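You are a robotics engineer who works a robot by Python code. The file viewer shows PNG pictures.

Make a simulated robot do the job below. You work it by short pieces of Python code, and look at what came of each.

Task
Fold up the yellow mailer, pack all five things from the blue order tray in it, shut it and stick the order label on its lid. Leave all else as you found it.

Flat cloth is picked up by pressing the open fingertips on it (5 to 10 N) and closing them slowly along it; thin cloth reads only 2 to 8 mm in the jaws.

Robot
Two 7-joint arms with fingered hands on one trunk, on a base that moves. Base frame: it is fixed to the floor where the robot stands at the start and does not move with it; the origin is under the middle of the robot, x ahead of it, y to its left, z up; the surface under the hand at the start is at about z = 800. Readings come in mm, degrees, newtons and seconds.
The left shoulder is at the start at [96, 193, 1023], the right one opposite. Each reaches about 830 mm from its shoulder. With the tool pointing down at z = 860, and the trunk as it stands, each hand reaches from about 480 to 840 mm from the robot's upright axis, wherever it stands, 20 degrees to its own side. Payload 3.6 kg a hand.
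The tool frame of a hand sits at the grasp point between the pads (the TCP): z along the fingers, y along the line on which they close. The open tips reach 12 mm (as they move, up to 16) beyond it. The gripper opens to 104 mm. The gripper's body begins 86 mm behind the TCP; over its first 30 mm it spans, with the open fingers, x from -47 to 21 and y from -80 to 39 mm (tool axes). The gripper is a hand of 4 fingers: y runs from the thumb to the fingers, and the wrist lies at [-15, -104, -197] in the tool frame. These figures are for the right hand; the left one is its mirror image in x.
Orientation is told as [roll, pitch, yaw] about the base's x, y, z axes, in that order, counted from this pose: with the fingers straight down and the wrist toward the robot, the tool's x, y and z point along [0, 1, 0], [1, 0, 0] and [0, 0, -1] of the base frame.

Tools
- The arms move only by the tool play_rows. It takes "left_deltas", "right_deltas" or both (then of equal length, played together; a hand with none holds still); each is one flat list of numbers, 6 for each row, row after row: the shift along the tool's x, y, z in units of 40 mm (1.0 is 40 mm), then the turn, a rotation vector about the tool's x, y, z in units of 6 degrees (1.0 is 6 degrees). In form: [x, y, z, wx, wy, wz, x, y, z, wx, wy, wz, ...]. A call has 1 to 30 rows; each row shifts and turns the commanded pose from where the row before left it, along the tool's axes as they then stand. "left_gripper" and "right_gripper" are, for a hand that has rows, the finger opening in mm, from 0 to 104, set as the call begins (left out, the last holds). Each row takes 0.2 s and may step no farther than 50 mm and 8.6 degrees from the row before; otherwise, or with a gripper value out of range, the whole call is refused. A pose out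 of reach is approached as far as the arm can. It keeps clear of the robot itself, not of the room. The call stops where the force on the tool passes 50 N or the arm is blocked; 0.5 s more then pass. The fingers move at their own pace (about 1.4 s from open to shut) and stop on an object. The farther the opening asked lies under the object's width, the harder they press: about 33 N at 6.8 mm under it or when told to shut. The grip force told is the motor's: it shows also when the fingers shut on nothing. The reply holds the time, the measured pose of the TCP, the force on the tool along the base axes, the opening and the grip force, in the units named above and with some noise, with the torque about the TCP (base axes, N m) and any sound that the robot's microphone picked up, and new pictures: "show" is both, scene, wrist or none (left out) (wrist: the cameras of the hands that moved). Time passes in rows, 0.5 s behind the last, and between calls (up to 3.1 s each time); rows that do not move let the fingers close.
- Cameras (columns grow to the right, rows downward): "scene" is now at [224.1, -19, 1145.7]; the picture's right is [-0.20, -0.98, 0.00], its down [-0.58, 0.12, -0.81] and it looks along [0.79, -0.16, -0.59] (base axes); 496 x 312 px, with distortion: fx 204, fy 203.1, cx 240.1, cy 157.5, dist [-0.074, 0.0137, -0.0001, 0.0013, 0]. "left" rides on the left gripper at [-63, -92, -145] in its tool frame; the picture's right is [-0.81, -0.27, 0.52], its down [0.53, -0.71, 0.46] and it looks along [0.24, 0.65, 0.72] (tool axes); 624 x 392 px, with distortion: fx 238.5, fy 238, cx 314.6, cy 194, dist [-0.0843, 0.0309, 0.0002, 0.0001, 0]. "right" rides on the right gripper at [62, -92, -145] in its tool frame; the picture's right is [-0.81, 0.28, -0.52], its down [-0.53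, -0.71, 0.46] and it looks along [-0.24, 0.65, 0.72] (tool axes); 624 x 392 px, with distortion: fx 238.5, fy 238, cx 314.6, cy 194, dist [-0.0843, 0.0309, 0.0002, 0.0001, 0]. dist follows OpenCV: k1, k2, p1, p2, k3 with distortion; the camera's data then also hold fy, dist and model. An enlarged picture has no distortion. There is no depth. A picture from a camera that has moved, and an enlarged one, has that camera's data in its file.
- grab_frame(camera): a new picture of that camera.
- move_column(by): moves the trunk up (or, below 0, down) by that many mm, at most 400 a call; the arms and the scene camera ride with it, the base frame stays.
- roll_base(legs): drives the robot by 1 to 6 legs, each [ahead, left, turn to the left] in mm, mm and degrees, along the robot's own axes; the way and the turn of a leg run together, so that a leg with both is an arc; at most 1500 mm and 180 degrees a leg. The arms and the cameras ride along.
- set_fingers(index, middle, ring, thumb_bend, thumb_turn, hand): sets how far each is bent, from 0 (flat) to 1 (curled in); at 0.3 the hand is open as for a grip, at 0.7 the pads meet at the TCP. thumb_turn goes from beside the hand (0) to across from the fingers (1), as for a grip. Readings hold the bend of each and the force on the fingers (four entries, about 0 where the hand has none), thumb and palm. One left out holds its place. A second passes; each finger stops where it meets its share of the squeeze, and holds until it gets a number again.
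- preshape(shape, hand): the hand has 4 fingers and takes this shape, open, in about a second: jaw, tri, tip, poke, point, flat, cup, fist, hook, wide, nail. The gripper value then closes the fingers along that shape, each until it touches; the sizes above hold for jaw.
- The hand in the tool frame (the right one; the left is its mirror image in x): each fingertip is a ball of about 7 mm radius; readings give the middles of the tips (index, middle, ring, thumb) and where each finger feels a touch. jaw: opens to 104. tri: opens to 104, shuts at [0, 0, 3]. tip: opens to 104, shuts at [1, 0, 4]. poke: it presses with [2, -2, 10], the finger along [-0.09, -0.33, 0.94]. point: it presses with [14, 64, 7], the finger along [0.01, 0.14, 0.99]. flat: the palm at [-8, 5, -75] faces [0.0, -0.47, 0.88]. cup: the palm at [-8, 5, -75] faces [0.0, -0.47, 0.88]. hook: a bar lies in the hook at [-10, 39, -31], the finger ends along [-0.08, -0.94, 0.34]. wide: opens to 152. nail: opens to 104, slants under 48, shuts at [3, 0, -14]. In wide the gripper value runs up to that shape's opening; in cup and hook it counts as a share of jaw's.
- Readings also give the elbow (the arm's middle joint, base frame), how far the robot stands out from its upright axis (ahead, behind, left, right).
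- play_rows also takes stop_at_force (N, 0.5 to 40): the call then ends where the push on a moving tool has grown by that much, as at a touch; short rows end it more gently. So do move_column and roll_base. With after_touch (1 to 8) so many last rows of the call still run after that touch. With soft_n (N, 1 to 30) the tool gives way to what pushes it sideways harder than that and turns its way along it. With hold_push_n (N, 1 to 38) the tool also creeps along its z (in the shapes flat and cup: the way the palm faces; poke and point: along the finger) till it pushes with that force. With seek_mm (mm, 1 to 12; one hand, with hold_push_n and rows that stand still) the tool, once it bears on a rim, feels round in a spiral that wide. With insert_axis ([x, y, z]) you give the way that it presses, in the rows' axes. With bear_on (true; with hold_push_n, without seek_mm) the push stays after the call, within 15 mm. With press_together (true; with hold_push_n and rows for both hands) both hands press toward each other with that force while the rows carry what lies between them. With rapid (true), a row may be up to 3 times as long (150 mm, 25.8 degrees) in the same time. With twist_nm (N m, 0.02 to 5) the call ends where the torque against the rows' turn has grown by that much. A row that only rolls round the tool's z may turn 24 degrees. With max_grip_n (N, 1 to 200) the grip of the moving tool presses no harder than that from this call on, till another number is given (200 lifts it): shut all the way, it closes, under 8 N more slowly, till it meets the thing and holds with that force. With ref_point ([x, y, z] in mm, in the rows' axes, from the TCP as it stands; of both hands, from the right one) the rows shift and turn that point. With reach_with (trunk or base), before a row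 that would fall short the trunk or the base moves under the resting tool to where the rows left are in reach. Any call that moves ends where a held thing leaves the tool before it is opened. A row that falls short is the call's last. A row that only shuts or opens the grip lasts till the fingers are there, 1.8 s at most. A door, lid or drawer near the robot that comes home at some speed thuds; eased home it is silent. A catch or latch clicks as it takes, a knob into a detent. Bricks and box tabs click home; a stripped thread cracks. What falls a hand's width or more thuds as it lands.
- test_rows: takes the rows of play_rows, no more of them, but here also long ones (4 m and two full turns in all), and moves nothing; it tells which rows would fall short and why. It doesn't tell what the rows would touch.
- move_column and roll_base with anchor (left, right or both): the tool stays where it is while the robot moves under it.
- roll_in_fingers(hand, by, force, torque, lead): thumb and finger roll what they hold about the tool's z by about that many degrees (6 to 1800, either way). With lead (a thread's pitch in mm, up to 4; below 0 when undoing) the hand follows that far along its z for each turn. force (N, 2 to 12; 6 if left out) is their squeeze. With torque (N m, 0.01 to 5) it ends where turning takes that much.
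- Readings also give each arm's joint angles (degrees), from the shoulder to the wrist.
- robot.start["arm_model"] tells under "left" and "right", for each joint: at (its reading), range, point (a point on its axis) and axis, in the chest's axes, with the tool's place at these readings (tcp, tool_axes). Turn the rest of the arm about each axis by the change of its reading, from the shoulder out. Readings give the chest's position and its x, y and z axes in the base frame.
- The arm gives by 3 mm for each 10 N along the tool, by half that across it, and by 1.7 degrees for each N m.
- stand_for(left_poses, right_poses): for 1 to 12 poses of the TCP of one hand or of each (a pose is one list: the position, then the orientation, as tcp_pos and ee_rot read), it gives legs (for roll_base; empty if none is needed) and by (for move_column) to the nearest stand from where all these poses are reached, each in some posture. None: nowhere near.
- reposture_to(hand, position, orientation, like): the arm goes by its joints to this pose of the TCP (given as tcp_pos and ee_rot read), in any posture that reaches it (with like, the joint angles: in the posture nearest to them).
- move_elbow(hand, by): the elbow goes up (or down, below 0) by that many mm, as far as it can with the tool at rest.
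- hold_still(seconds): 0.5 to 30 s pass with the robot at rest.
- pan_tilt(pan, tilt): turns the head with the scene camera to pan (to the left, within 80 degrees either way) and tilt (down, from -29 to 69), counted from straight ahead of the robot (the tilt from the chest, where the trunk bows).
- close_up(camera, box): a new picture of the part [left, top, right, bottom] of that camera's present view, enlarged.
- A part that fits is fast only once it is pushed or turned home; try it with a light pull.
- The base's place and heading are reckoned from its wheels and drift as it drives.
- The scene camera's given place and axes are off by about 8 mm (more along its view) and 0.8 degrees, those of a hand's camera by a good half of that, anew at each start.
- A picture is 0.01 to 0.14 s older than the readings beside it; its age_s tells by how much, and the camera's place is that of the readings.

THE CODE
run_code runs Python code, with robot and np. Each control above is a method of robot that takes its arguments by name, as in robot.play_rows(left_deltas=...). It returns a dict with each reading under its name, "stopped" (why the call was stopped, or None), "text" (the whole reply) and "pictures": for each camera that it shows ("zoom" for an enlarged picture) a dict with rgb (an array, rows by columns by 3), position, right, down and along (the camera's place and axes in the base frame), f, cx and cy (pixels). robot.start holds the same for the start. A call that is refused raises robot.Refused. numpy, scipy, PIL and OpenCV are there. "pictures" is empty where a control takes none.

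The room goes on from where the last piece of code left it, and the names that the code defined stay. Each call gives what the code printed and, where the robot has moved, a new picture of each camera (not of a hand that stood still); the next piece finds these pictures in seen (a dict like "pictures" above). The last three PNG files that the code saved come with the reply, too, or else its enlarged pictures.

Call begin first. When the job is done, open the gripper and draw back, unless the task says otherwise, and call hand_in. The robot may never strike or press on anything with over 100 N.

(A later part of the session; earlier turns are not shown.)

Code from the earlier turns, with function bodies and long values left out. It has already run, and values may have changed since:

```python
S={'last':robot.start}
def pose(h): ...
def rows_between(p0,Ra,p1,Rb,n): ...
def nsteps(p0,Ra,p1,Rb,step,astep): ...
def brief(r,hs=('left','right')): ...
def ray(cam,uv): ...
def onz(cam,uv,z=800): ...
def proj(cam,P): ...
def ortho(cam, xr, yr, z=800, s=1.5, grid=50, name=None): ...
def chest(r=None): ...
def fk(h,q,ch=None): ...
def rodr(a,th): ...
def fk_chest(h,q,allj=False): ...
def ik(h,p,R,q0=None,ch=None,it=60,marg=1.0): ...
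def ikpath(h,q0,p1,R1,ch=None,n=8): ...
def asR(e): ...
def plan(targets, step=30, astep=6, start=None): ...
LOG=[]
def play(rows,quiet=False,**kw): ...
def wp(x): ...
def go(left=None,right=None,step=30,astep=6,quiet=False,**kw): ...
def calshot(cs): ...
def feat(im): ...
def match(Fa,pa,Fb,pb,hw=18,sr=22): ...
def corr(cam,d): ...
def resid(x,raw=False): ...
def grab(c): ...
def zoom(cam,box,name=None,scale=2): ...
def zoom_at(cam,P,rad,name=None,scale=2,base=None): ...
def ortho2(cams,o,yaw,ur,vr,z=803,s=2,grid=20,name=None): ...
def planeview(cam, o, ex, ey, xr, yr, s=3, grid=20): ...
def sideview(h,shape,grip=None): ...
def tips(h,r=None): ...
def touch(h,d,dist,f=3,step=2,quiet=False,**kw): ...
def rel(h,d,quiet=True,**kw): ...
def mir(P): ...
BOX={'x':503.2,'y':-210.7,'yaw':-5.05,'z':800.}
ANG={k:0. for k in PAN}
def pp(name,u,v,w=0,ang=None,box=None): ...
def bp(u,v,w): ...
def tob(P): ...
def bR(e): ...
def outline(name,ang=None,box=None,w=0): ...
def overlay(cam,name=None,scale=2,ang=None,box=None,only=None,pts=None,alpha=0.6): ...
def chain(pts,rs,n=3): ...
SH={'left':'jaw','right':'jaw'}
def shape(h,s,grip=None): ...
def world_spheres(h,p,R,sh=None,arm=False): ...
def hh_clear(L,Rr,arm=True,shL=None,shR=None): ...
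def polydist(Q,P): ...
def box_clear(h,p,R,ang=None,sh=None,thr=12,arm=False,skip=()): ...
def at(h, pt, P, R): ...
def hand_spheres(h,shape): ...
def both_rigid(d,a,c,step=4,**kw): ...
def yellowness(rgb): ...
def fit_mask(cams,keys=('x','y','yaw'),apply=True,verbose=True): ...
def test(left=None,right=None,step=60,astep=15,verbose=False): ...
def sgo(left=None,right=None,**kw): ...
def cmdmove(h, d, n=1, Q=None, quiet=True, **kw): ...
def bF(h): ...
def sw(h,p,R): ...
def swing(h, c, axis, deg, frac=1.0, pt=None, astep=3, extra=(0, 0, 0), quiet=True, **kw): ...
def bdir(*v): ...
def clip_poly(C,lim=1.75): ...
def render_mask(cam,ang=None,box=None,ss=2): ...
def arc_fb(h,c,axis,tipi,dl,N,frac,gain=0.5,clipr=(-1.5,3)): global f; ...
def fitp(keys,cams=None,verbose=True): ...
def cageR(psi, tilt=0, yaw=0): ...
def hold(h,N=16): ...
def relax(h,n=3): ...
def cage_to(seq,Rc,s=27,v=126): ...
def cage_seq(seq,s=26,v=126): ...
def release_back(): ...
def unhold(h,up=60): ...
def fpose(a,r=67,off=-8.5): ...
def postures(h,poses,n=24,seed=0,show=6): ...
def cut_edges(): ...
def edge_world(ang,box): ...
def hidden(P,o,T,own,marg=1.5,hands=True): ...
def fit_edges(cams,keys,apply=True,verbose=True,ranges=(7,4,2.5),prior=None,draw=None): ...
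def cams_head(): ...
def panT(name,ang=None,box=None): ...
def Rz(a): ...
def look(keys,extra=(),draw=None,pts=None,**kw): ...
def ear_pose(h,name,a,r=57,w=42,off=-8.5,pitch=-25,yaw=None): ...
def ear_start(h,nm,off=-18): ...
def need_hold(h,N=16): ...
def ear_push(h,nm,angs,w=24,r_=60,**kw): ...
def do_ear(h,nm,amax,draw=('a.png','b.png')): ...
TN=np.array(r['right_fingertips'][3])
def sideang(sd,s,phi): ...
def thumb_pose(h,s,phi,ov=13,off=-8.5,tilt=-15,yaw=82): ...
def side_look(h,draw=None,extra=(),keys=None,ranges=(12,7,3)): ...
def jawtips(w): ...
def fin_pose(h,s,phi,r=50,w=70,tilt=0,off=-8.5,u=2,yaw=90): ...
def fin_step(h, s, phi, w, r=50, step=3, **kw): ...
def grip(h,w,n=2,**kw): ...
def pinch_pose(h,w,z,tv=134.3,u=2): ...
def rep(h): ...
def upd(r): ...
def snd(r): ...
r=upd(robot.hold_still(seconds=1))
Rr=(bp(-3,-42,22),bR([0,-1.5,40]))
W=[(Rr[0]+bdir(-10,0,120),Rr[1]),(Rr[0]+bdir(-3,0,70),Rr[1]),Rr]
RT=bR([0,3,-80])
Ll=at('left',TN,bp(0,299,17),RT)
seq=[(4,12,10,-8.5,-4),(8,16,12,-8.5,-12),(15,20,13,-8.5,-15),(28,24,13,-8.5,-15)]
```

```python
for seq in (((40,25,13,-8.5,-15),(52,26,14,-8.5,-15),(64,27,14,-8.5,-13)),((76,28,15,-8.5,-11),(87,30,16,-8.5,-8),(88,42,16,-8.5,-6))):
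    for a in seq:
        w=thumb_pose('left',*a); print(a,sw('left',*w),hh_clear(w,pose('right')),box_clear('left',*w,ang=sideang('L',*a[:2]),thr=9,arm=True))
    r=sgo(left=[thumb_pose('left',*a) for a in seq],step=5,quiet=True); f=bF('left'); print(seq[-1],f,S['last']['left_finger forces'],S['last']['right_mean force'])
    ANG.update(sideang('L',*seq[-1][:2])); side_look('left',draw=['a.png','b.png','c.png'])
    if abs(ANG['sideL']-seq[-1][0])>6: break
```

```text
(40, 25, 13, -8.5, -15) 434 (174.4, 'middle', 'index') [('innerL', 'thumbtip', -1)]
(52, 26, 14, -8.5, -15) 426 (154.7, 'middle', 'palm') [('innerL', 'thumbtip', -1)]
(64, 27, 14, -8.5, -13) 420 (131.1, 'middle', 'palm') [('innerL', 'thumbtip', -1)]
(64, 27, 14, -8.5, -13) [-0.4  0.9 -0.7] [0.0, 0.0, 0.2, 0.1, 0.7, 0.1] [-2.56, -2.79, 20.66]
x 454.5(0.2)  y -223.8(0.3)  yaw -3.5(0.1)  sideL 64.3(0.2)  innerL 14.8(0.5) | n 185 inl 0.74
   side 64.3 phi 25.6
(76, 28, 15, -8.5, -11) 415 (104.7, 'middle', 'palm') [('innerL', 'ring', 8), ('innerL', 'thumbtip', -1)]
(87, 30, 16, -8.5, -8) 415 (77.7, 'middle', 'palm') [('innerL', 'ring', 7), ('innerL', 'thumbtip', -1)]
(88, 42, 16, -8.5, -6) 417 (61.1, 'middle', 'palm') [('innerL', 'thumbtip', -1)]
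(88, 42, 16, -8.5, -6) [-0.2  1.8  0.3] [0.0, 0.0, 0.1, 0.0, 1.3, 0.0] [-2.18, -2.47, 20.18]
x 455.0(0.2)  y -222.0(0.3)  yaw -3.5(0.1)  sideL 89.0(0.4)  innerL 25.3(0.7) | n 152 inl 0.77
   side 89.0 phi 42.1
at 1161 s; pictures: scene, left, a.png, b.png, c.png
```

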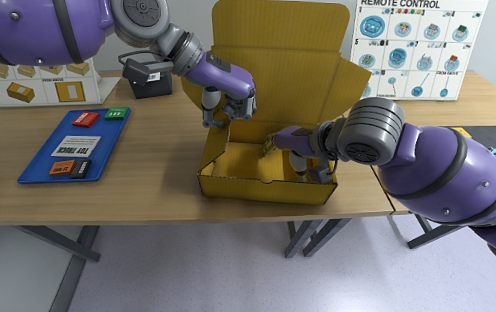

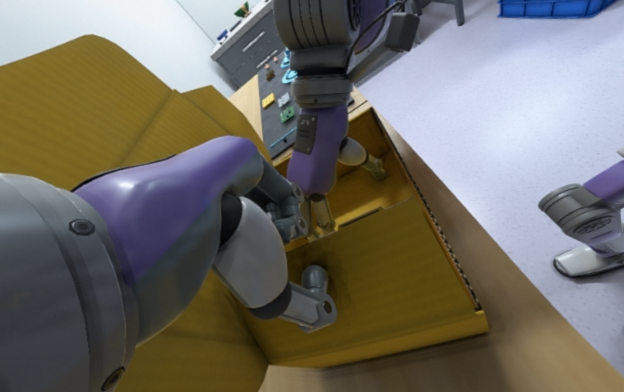

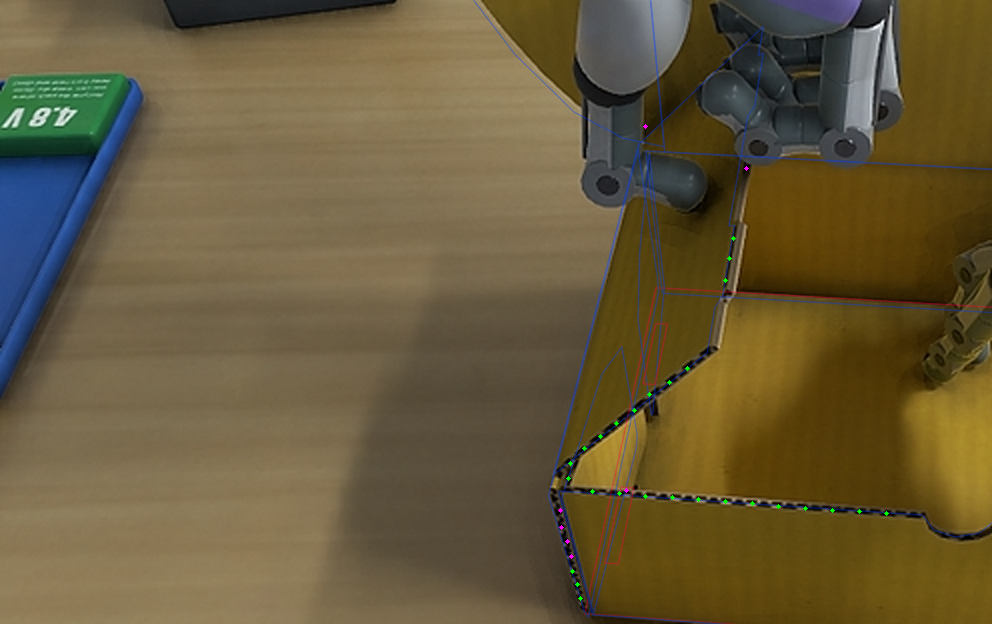

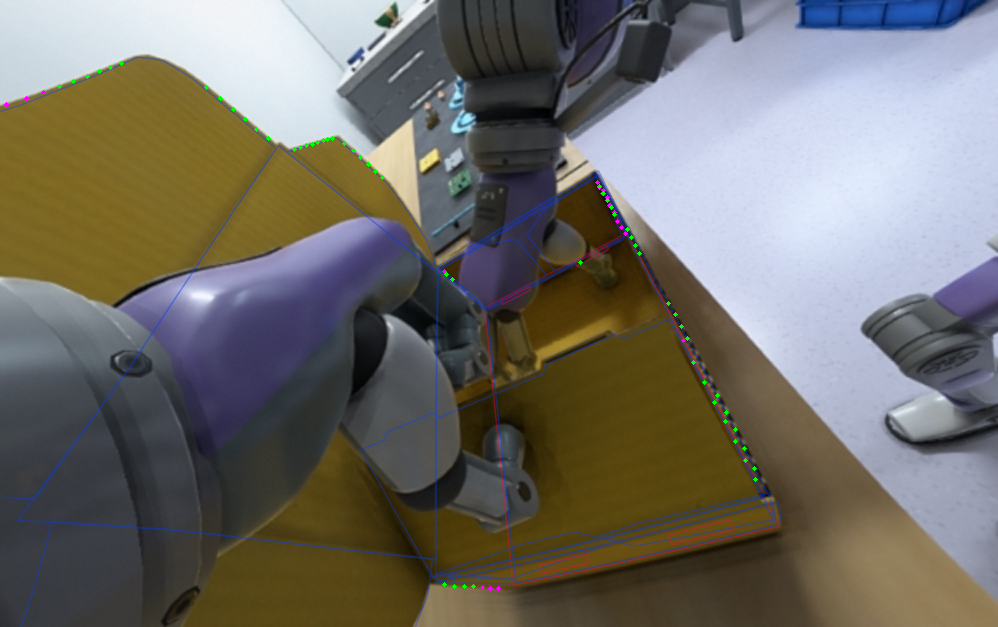

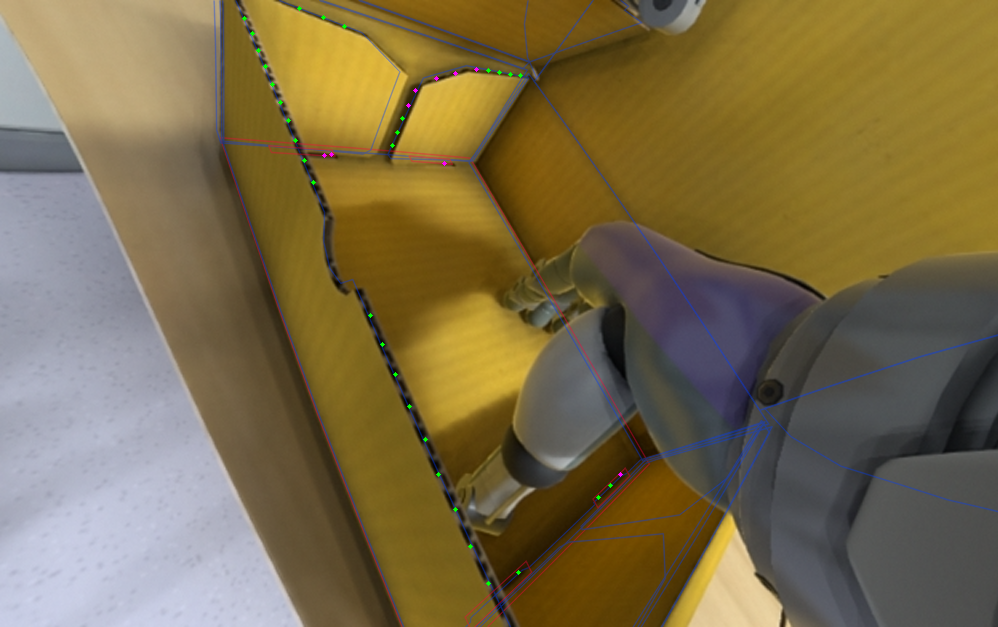

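```python
need_hold('right',18)
seq=[(88,52,16,-8.5,-4),(88,62,17,-8.5,-2),(88,72,18,-8.5,0),(88,83,20,-8.5,3)]
print([hh_clear(thumb_pose('left',*a),pose('right')) for a in seq])
sgo(left=[thumb_pose('left',*a) for a in seq],step=5,astep=2,quiet=True); print(bF('left'),S['last']['right_mean force'])
ANG.update(sideang('L',90,80)); side_look('left',draw=['a.png'])
upd(robot.hold_still(seconds=3))
W=[thumb_pose('left',s,phi,ov,-8.5,tilt) for s,phi,tilt,ov in [(88,70,0,18),(86,55,-4,18),(76,46,-8,18),(66,42,-12,18)]]
sgo(left=W,step=8,astep=2,quiet=True); print(bF('left'))
p,R=pose('left')
sgo(left=[(p+bdir(0,25,15),R),(bp(-10,215,215),bR([0,0,-86]))],step=20,quiet=True)
shape('left','jaw',70)
ANG.update(sideang('L',68,54))
c=side_look('left',keys=('x','y','yaw','sideL','stripL','innerL'),draw=['b.png'])
for s,phi,w,off in [(69,55,70,-28),(80,58,70,-8.5),(89,100,70,-8.5),(89,130,48,-8.5),(89,178,10,-8.5)]:
    T=fin_pose('left',s,phi,50,w,0,off)
    print(s,phi,w,hh_clear(T,pose('right'),shL=float(w)),[b for b in box_clear('left',*T,ang=sideang('L',s,phi),sh=float(w),thr=8,arm=True) if b[0] not in ('innerL','sideL','stripL')],sw('left',*T))
```

```text
[(49.5, 'middle', 'palm'), (36.9, 'middle', 'palm'), (25.2, 'middle', 'palm'), (15.1, 'middle', 'palm')]
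[-0.5 -0.4  2.2] [0.51, -0.93, 18.74]
x 455.6(0.2)  y -221.7(0.4)  yaw -3.8(0.1)  sideL 94.1(0.4)  innerL 43.3(0.6) | n 123 inl 0.76
   side 94.1 phi 75.3
[ 0.3  0.3 -0. ]
x 455.5(0.2)  y -223.2(0.4)  yaw -3.9(0.1)  sideL 68.7(0.3)  stripL 22.5(3.4)  innerL 30.0(3.4) | n 163 inl 0.77
   side 68.7 phi 52.5
69 55 70 (149.5, 'middle', 'palm') [] 431
80 58 70 (105.0, 'middle', 'palm') [] 424
89 100 70 (63.2, 'middle', 'index') [] 421
89 130 48 (58.3, 'middle', 'index') [] 421
89 178 10 (76.3, 'middle', 'index') [('earFL', 'indextip', 1), ('earFL', 'middletip', 3), ('earFL', 'thumbtip', 7), ('earBL', 'middletip', -2), ('earBL', 'ring', 8), ('earBL', 'ringtip', -1)] 424
at 1184 s; pictures: scene, left, a.png, b.png
```

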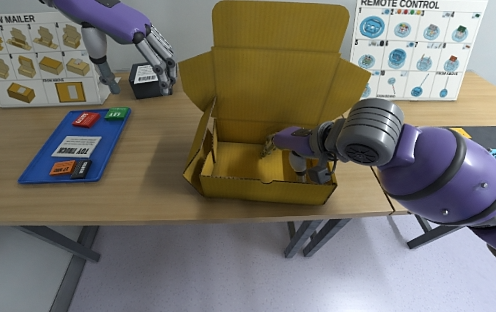

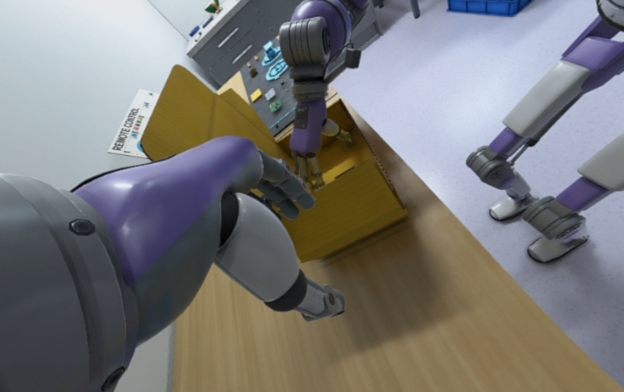

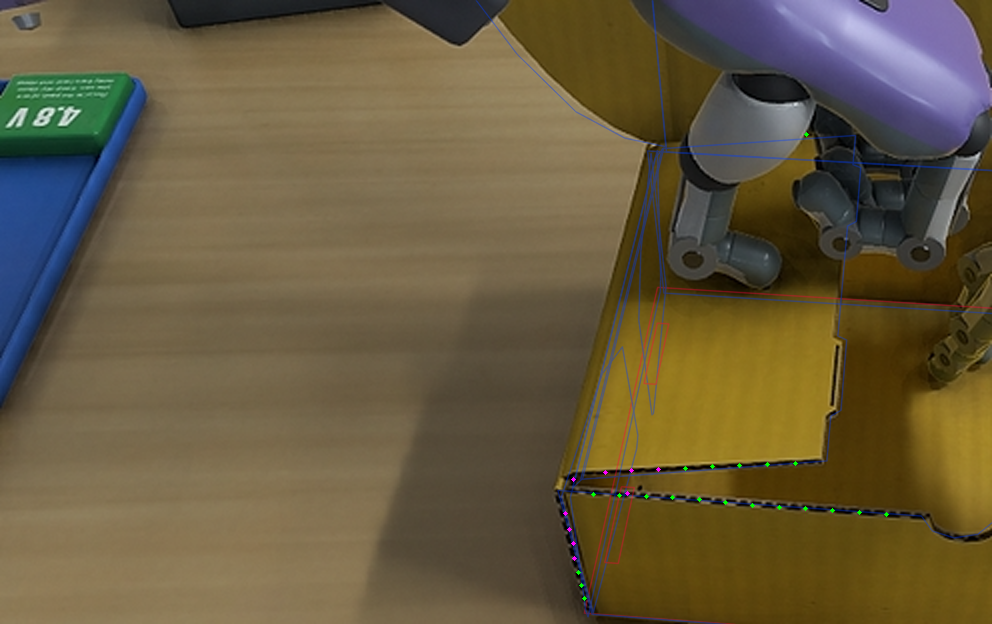

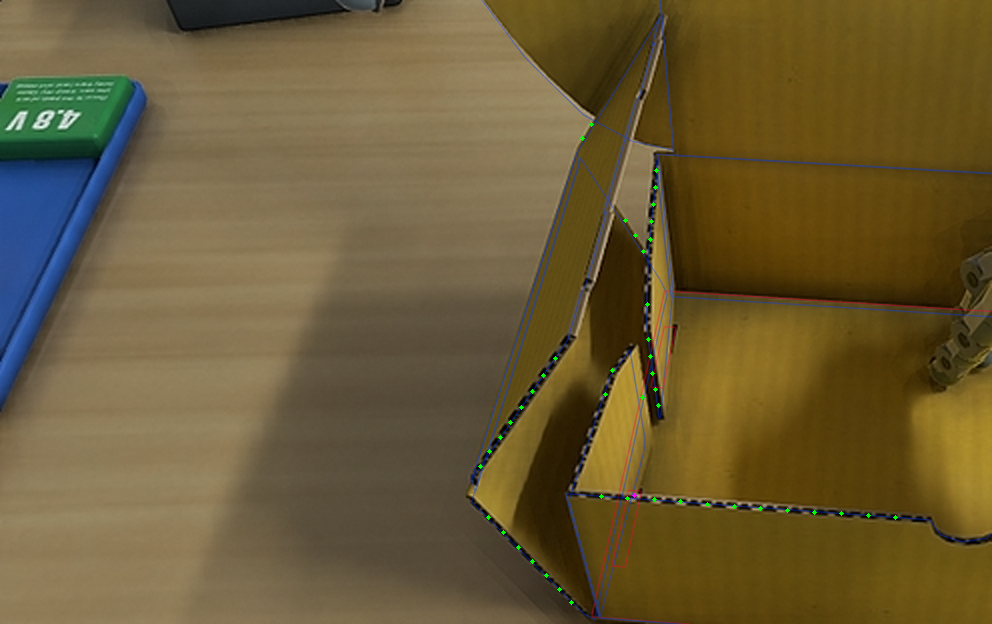

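```python
need_hold('right',18)
T0=fin_pose('left',69,52,50,70,0,-28)
sgo(left=[(T0[0]+bdir(0,15,25),T0[1]),T0],step=20,quiet=True)
W=[fin_pose('left',s,phi,50,70) for s,phi in [(69,52),(79,56),(88,61),(89,72),(89,82)]]
sgo(left=W,step=6,quiet=True); rep('left')
sgo(left=[fin_pose('left',89,91,50,70),fin_pose('left',89,100,50,70)],step=3,quiet=True); rep('left')
assert S['last']['left_mean force'][2]<4.5
sgo(left=fin_pose('left',89,112,50,70),step=3,quiet=True); rep('left')
assert S['last']['left_mean force'][2]<4.5
for w in (62,54):
    grip('left',w); sgo(left=fin_pose('left',89,112,50,w),step=3,quiet=True)
sgo(left=[fin_pose('left',89,121,50,54),fin_pose('left',89,128,50,54)],step=3,quiet=True); rep('left')
grip('left',48); rep('left')
ANG.update(sideang('L',86,135))
c=side_look('left',keys=('x','y','yaw','sideL','innerL'),draw=['a.png',None,'c.png'])
```

```text
F [-0.7 -0.7  1.7] ff [1.3, 0.4, 0.0, 0.1, 0.0] w 73.1 g 0.1 tips [-14.7  75.6  98.7   2.1  77.   98.2  -8.1 161.3 100. ]
F [0.2 0.3 1.8] ff [0.0, 1.4, 0.0, 0.1, 0.0] w 72.7 g 0.2 tips [-16.   69.4  85.8   1.5  69.1  85.9  -9.2 154.2  87.9]
F [ 0.3 -0.3  1.6] ff [0.1, 1.6, 0.1, 0.0, 0.1] w 72.6 g 0.1 tips [-14.2  72.2  71.8   3.   73.4  72.5  -7.2 156.9  73.7]
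F [ 0.3 -0.6  1.9] ff [0.4, 1.0, 0.1, 0.0, 0.1] w 54.4 g 0.1 tips [-13.6  75.5  58.6   3.6  74.9  59.3  -6.6 144.8  58.8]
F [-0.2 -2.   0.9] ff [0.0, 2.1, 0.1, 0.1, 0.0] w 47.6 g 0.1 tips [-13.8  79.1  58.8   3.8  78.6  58.4  -6.9 141.1  59. ]
x 455.6(0.2)  y -221.6(0.4)  yaw -4.0(0.1)  sideL 90.0(0.4)  innerL 71.4(0.5) | n 103 inl 0.83
   side 90.0 phi 131.3
at 1209 s; pictures: scene, left, a.png, c.png
```

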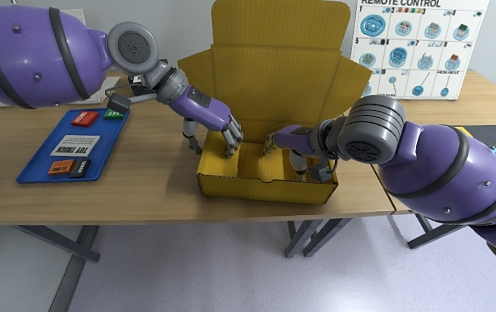

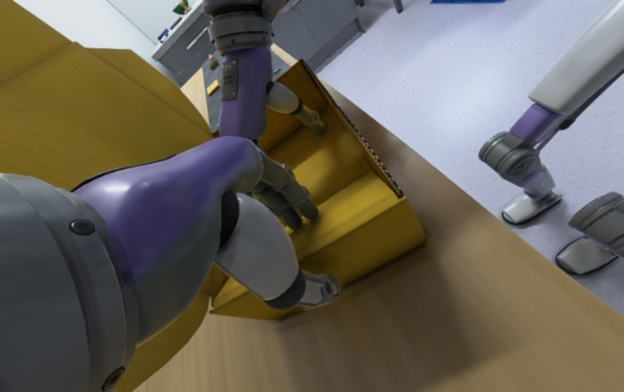

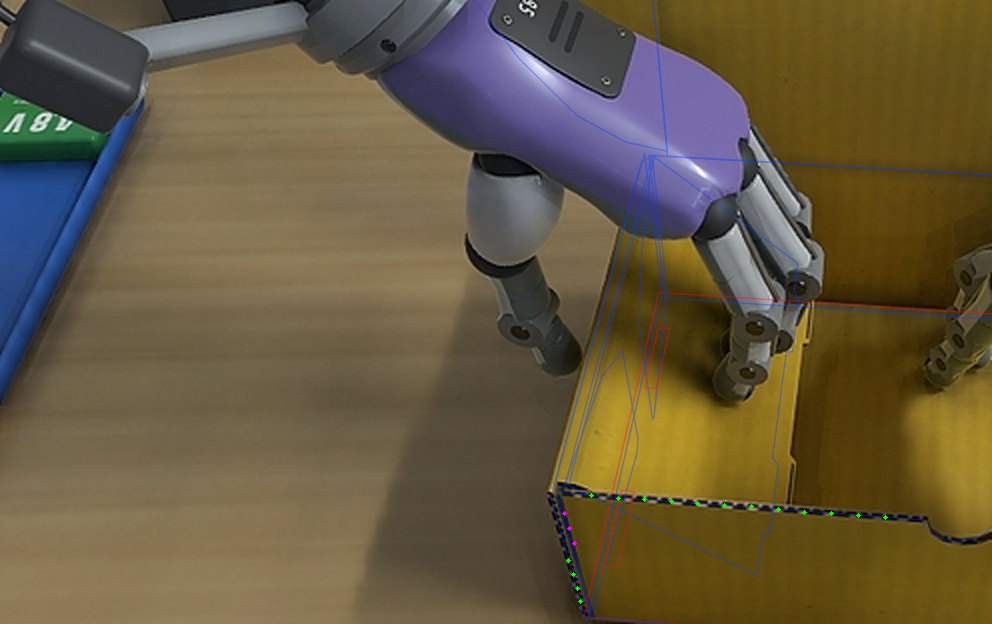

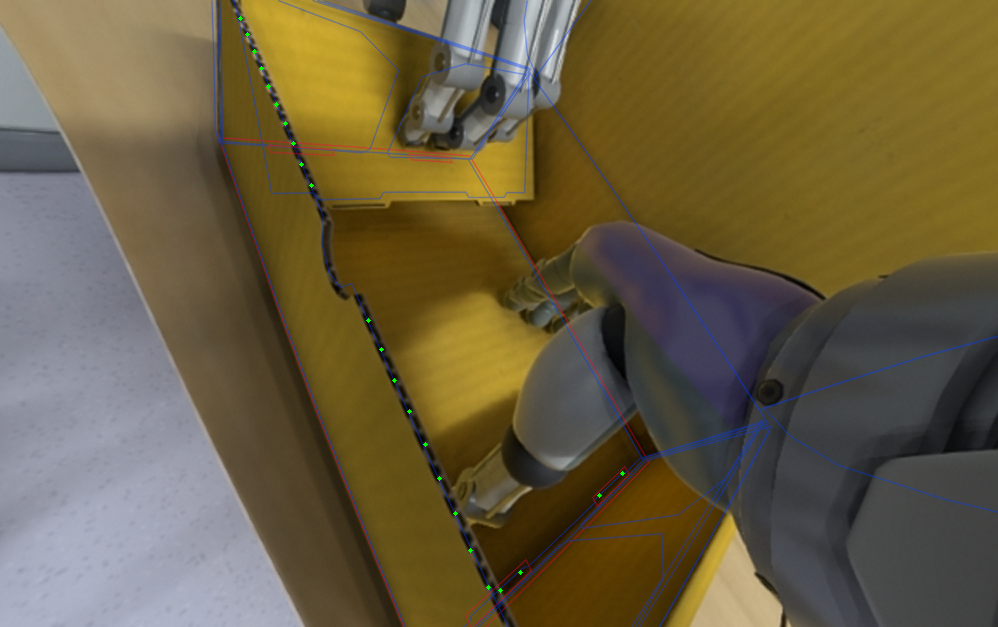

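```python
for w,z in [(42,52),(35,44),(28,37),(22,31),(16,26),(11,23)]:
    sgo(left=pinch_pose('left',w,z,134.8),step=2.5,quiet=True); r=grip('left',w,max_grip_n=20); LOG.append(r['text']); rep('left')
r=grip('left',5,n=3,max_grip_n=14); rep('left')
zoom_at('right',bp(0,112,10),90,'a.png');
```

```text
F [-0.1 -0.8  2.4] ff [0.6, 1.6, 0.0, 0.0, 0.2] w 38.1 g 1.0 tips [-16.5  81.   52.9  -0.2  78.6  52.1 -11.4 133.7  53.2]
NOTE ['stopped in row 3 (left hand): the held thing left the tool; the commanded pose is now the measured one']
F [-0.2  1.3  0.8] ff [1.6, 0.2, 0.1, 0.0, 1.7] w 32.8 g 1.8 tips [-17.2  87.6  50.6   0.2  85.9  51.7 -11.  132.9  51.5]
NOTE ['stopped in row 6 (left hand): the held thing left the tool; the commanded pose is now the measured one']
F [-0.4  1.3  1. ] ff [1.0, 0.5, 0.0, 0.1, 1.8] w 25.7 g 0.7 tips [-16.9  92.1  39.3   1.5  90.9  39.8 -10.8 132.1  40.3]
NOTE ['stopped in row 5 (left hand): the held thing left the tool; the commanded pose is now the measured one']
F [-0.1  1.   0.5] ff [1.2, 0.2, 1.0, 0.1, 2.9] w 23.8 g 8.3 tips [-14.5  95.5  33.4   2.2  93.8  34.6  -9.2 130.5  35.1]
F [ 0.1 -5.7  8.5] ff [13.9, 8.0, 3.0, 0.0, 17.4] w 21.4 g 20.3 tips [-14.6  98.3  30.5   2.4  98.1  31.5  -9.3 130.9  31.7]
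F [ -0.5 -11.9  21.2] ff [17.0, 10.9, 4.9, 0.0, 16.2] w 23.1 g 20.3 tips [-14.2  96.9  29.4   2.4  96.3  31.1  -7.6 130.3  31.3]
F [  0.  -12.5  20.9] ff [14.9, 9.1, 3.3, 0.0, 10.7] w 23.9 g 14.5 tips [-14.6  96.3  29.1   2.6  96.5  31.   -7.6 130.5  31.2]
at 1235 s; pictures: scene, left, a.png
```

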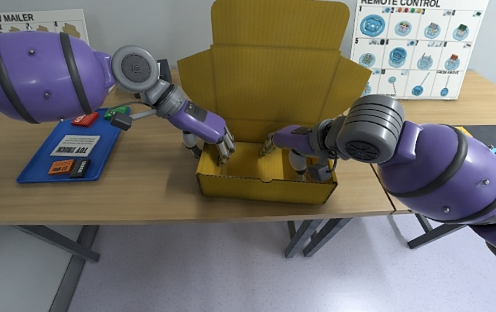

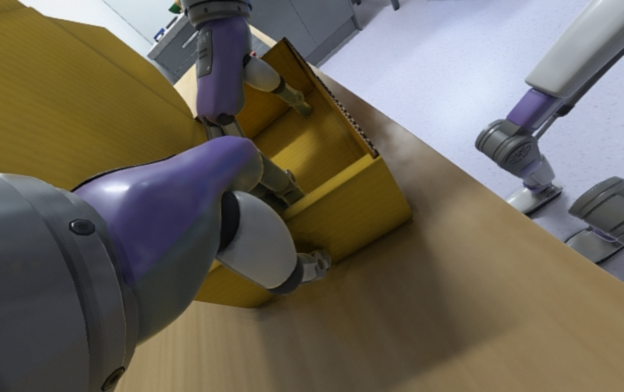

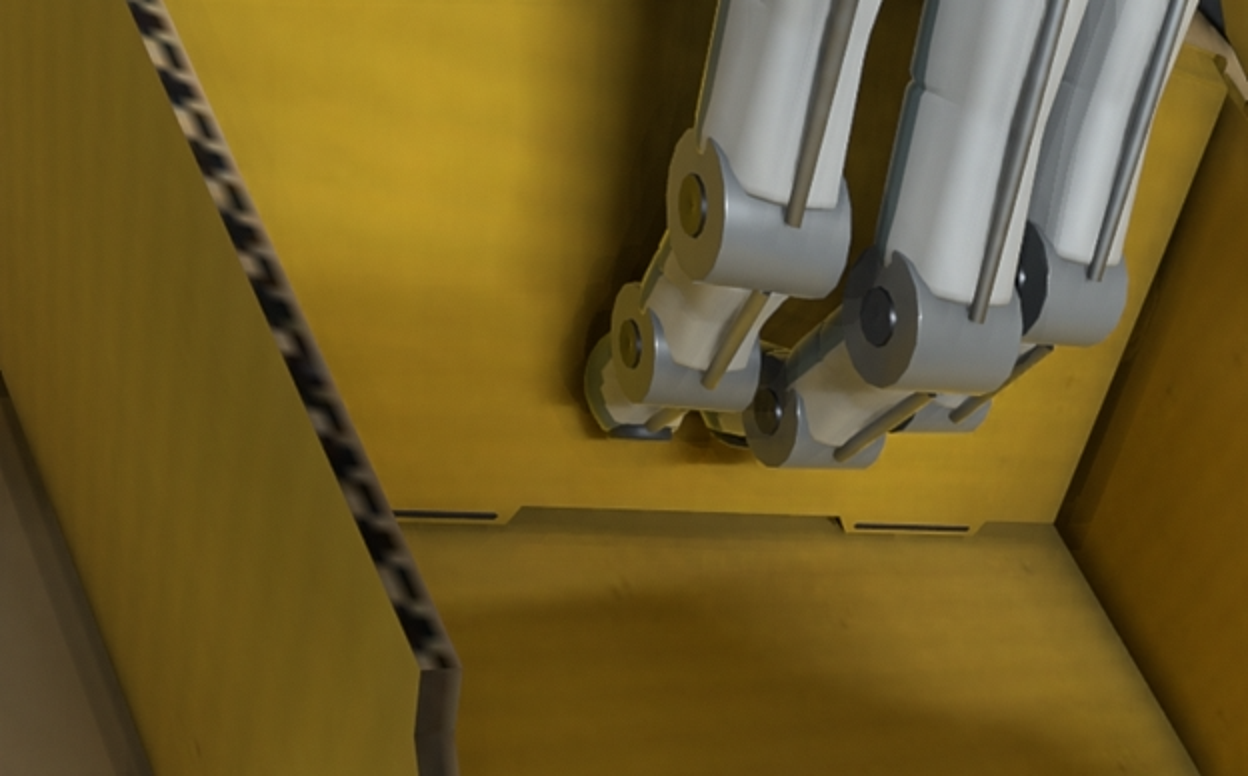

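```python
r=grip('left',30,n=2,max_grip_n=200); rep('left')
sgo(left=pinch_pose('left',30,33,135.5),step=2.5,quiet=True); rep('left'); print(bF('right'))
ANG.update(sideang('L',90,163))
c=side_look('left',keys=('x','y','yaw','sideL','innerL'),draw=['a.png'])
zoom_at('right',bp(20,112,25),70,'b.png'); zoom_at('scene',bp(-40,120,60),90,'c.png');
```

```text
F [-0.3 -1.5  0.3] ff [0.2, 0.5, 0.3, 0.0, 0.0] w 29.4 g 0.1 tips [-14.6  91.7  29.7   2.1  91.8  29.8  -8.3 135.3  30.3]
F [ 1.3 -8.   5.8] ff [3.4, 3.1, 3.6, 0.0, 0.0] w 29.1 g 0.1 tips [-16.7  93.8  21.8   0.9  93.1  21.5 -10.4 137.1  23.8]
[-0.9  0.1 20.7]
x 455.7(0.2)  y -220.3(0.4)  yaw -4.0(0.1)  sideL 93.3(0.5)  innerL 85.6(0.5) | n 89 inl 0.83
   side 93.3 phi 163.6
at 1246 s; pictures: scene, left, a.png, b.png, c.png
```

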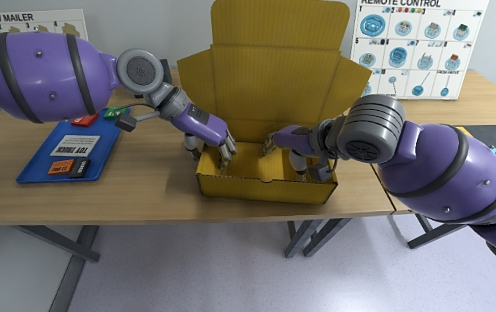

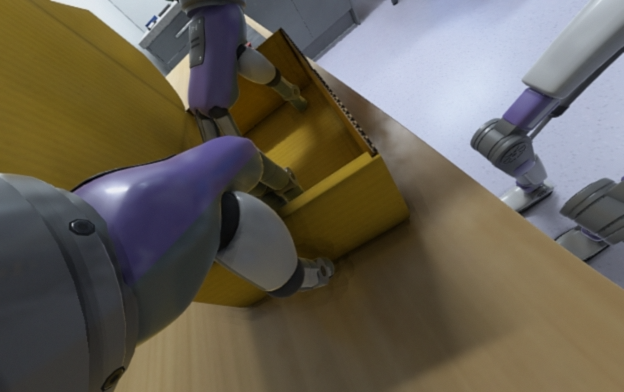

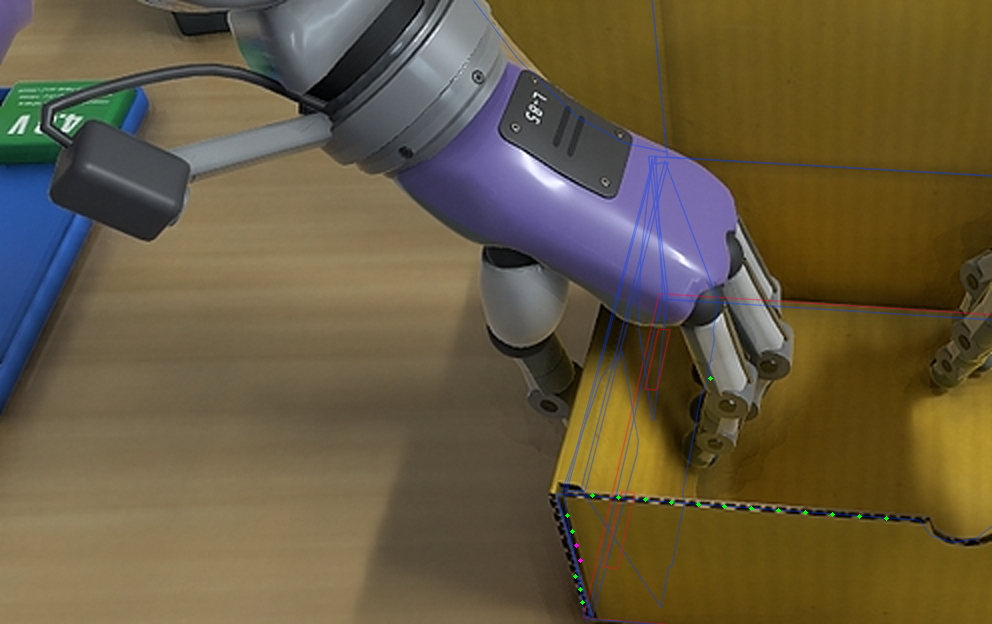

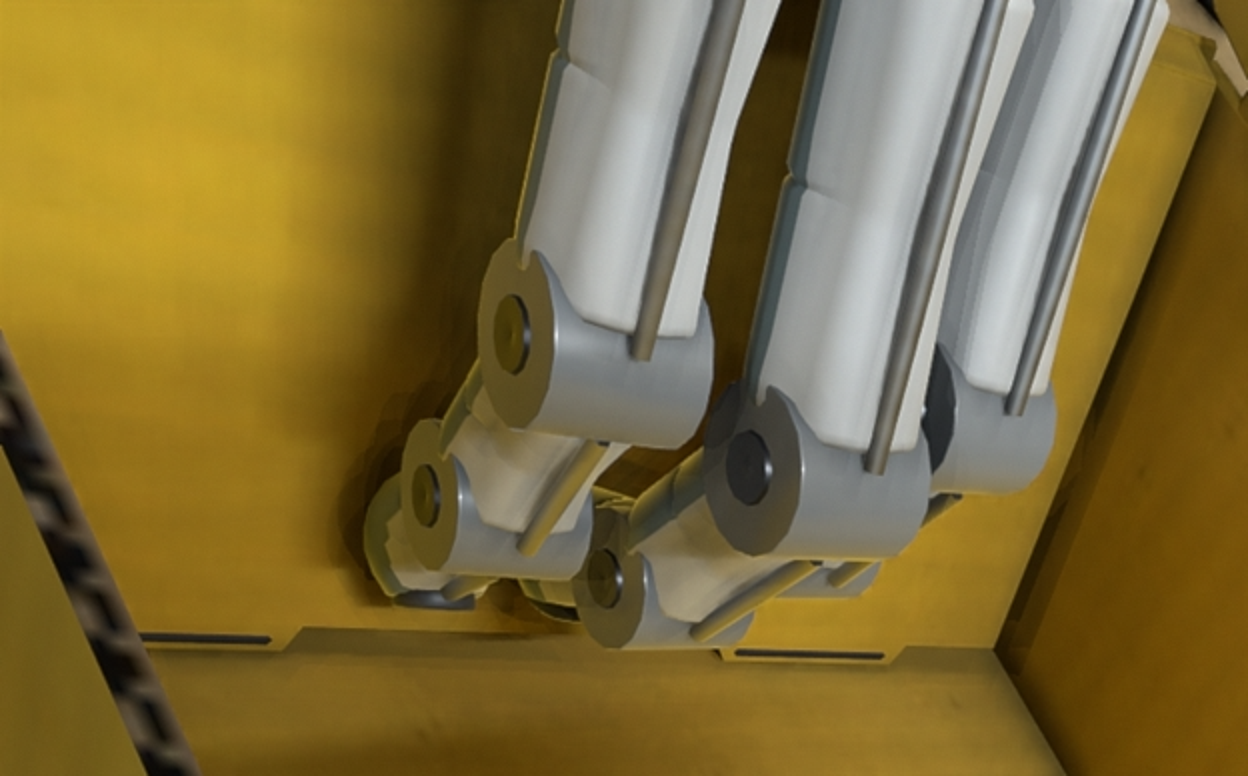

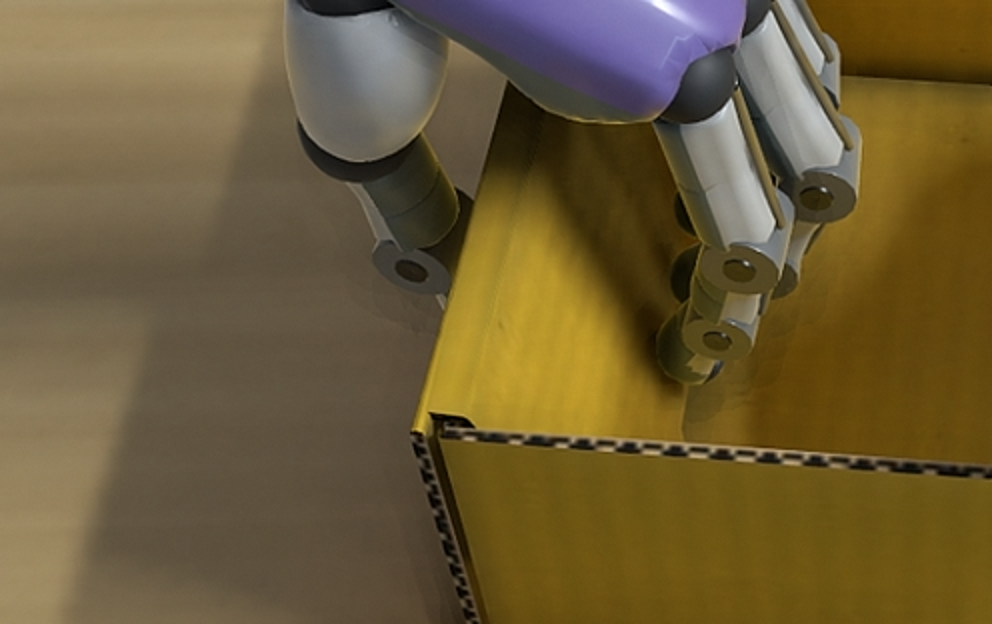

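```python
def zero_cmd(h):
    # unload: step the commanded pose toward the measured one
    for i in range(4):
        F=np.array(upd(robot.hold_still(seconds=0.5))[h+'_mean force'])
        if np.linalg.norm(F)<1.0: break
        cmdmove(h,np.clip(F*[0.18,0.18,0.25],-3,3))
    print('unloaded',F)
r=grip('left',38,n=2); zero_cmd('left'); rep('left')
sgo(left=pinch_pose('left',38,17,135.5),step=2.5,quiet=True); rep('left')
cmdmove('right',[0,0,22],n=6); print(bF('right'))
r=grip('left',28,n=2,max_grip_n=35); rep('left')
r=grip('left',14,n=4,max_grip_n=35); LOG.append(r['text']); rep('left')
zoom_at('right',bp(0,112,10),90,'a.png');
```

```text
unloaded [ 0.2 -5.   1.8]
F [ 0.4 -3.8  1. ] ff [1.8, 2.3, 0.1, 0.1, 0.0] w 38.9 g 0.0 tips [-16.2  91.   19.6   1.6  90.4  19.9 -10.6 143.   22.5]
F [ 0.  -0.4  0.5] ff [0.3, 0.3, 0.1, 0.0, 0.1] w 37.7 g 0.1 tips [-15.8  82.6  15.4   2.9  82.4  15.   -9.2 135.1  16.1]
[-0.3  0.2  0.2]
F [-0.2 -0.2 -0.6] ff [0.3, 0.1, 0.3, 0.0, 0.7] w 26.0 g 0.5 tips [-15.   91.8  15.9   1.7  91.7  15.3  -9.2 131.4  16.6]
NOTE ['heard: click, click']
F [-0.2 -0.1 -0.4] ff [2.2, 0.5, 0.1, 0.1, 2.6] w 11.7 g 3.5 tips [-15.3  99.5  16.9   1.3  99.8  16.6  -8.9 121.   17.7]
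at 1266 s; pictures: scene, right, left, a.png
```

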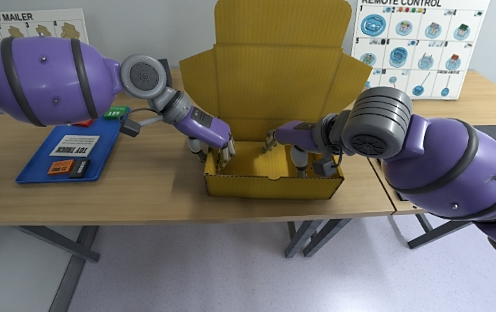

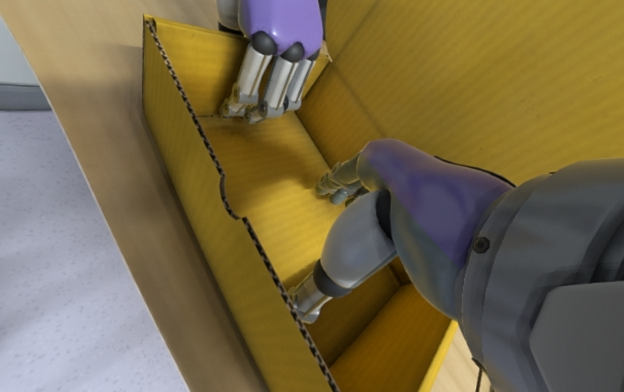

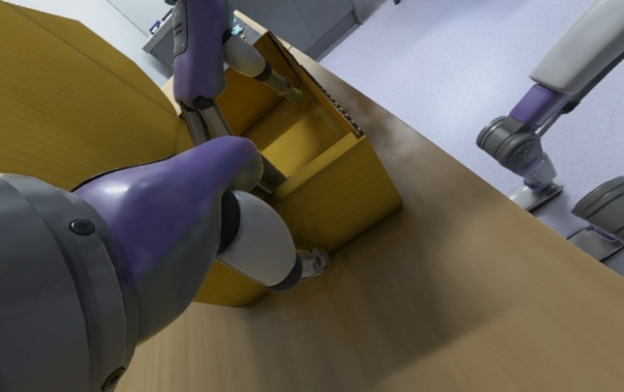

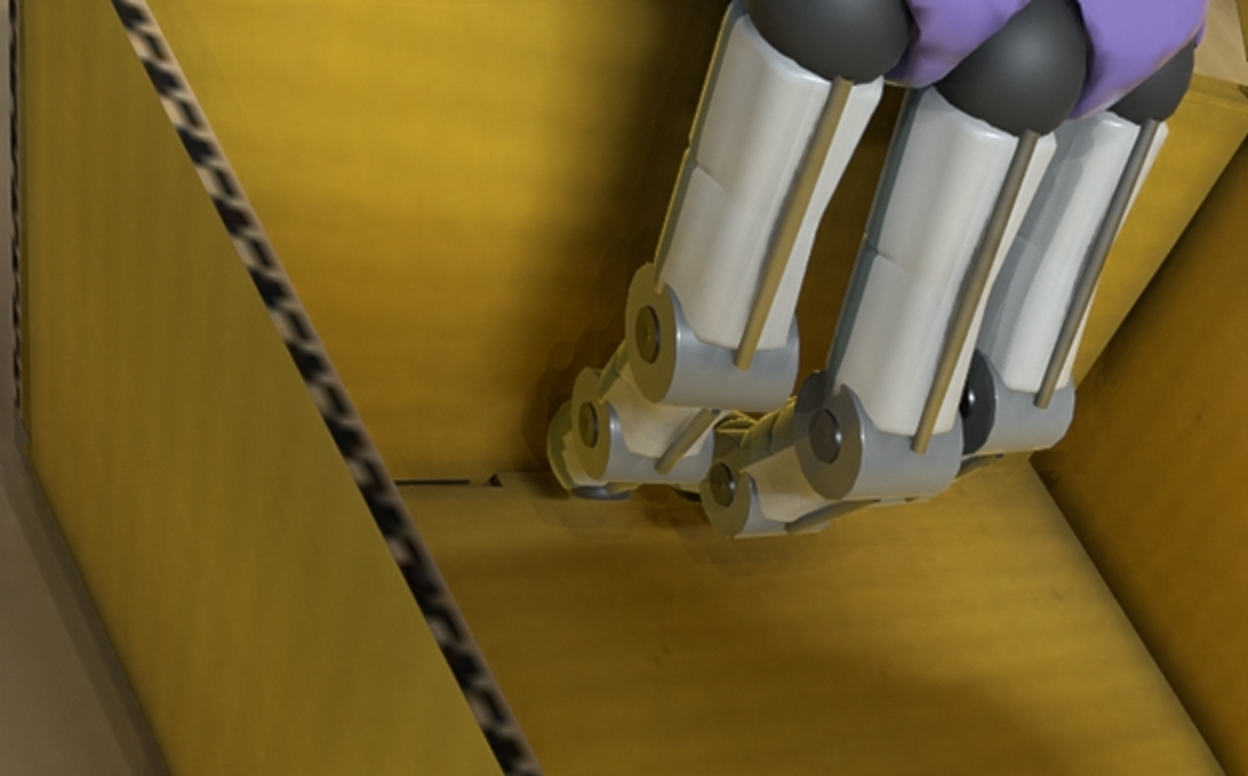

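```python
print([(t.split('\n')[0],[l for l in t.split('\n') if 'heard' in l]) for t in LOG if 'heard' in t])
r=grip('left',5,n=3,max_grip_n=20); rep('left')
grip('left',44,n=4,max_grip_n=200)
ANG.update({'sideL':90,'stripL':90,'innerL':90,'earFL':90,'earBL':90}); BOX['y']-=12
go(left=(pose('left')[0]+[0,0,130],None),right=(pose('right')[0]+[-5,-5,110],None),step=15,quiet=True)
look(('x','y','yaw','front','back','lid','sideL','sideR'),('left','right'),ranges=(8,5,3),draw=[None,None])
zoom_at('right',bp(0,118,20),110,'a.png'); zoom_at('left',bp(0,-118,20),130,'b.png');
```

```text
[('clock: 1265.6', ['heard: click, click'])]
F [-0.2 -0.2  0.1] ff [9.1, 4.2, 0.8, 0.0, 13.5] w 7.5 g 14.5 tips [-15.5 100.7  16.7   2.3 102.4  16.7 -10.2 119.7  17.8]
x 460.4(0.3)  y -230.4(0.4)  yaw -1.2(0.1)  front 89.6(0.2)  back 88.5(0.9)  lid -0.9(1.3)  sideL 92.6(0.6)  sideR 88.3(0.6) | n 204 inl 0.72
at 1272 s; pictures: scene, right, left, a.png, b.png
```

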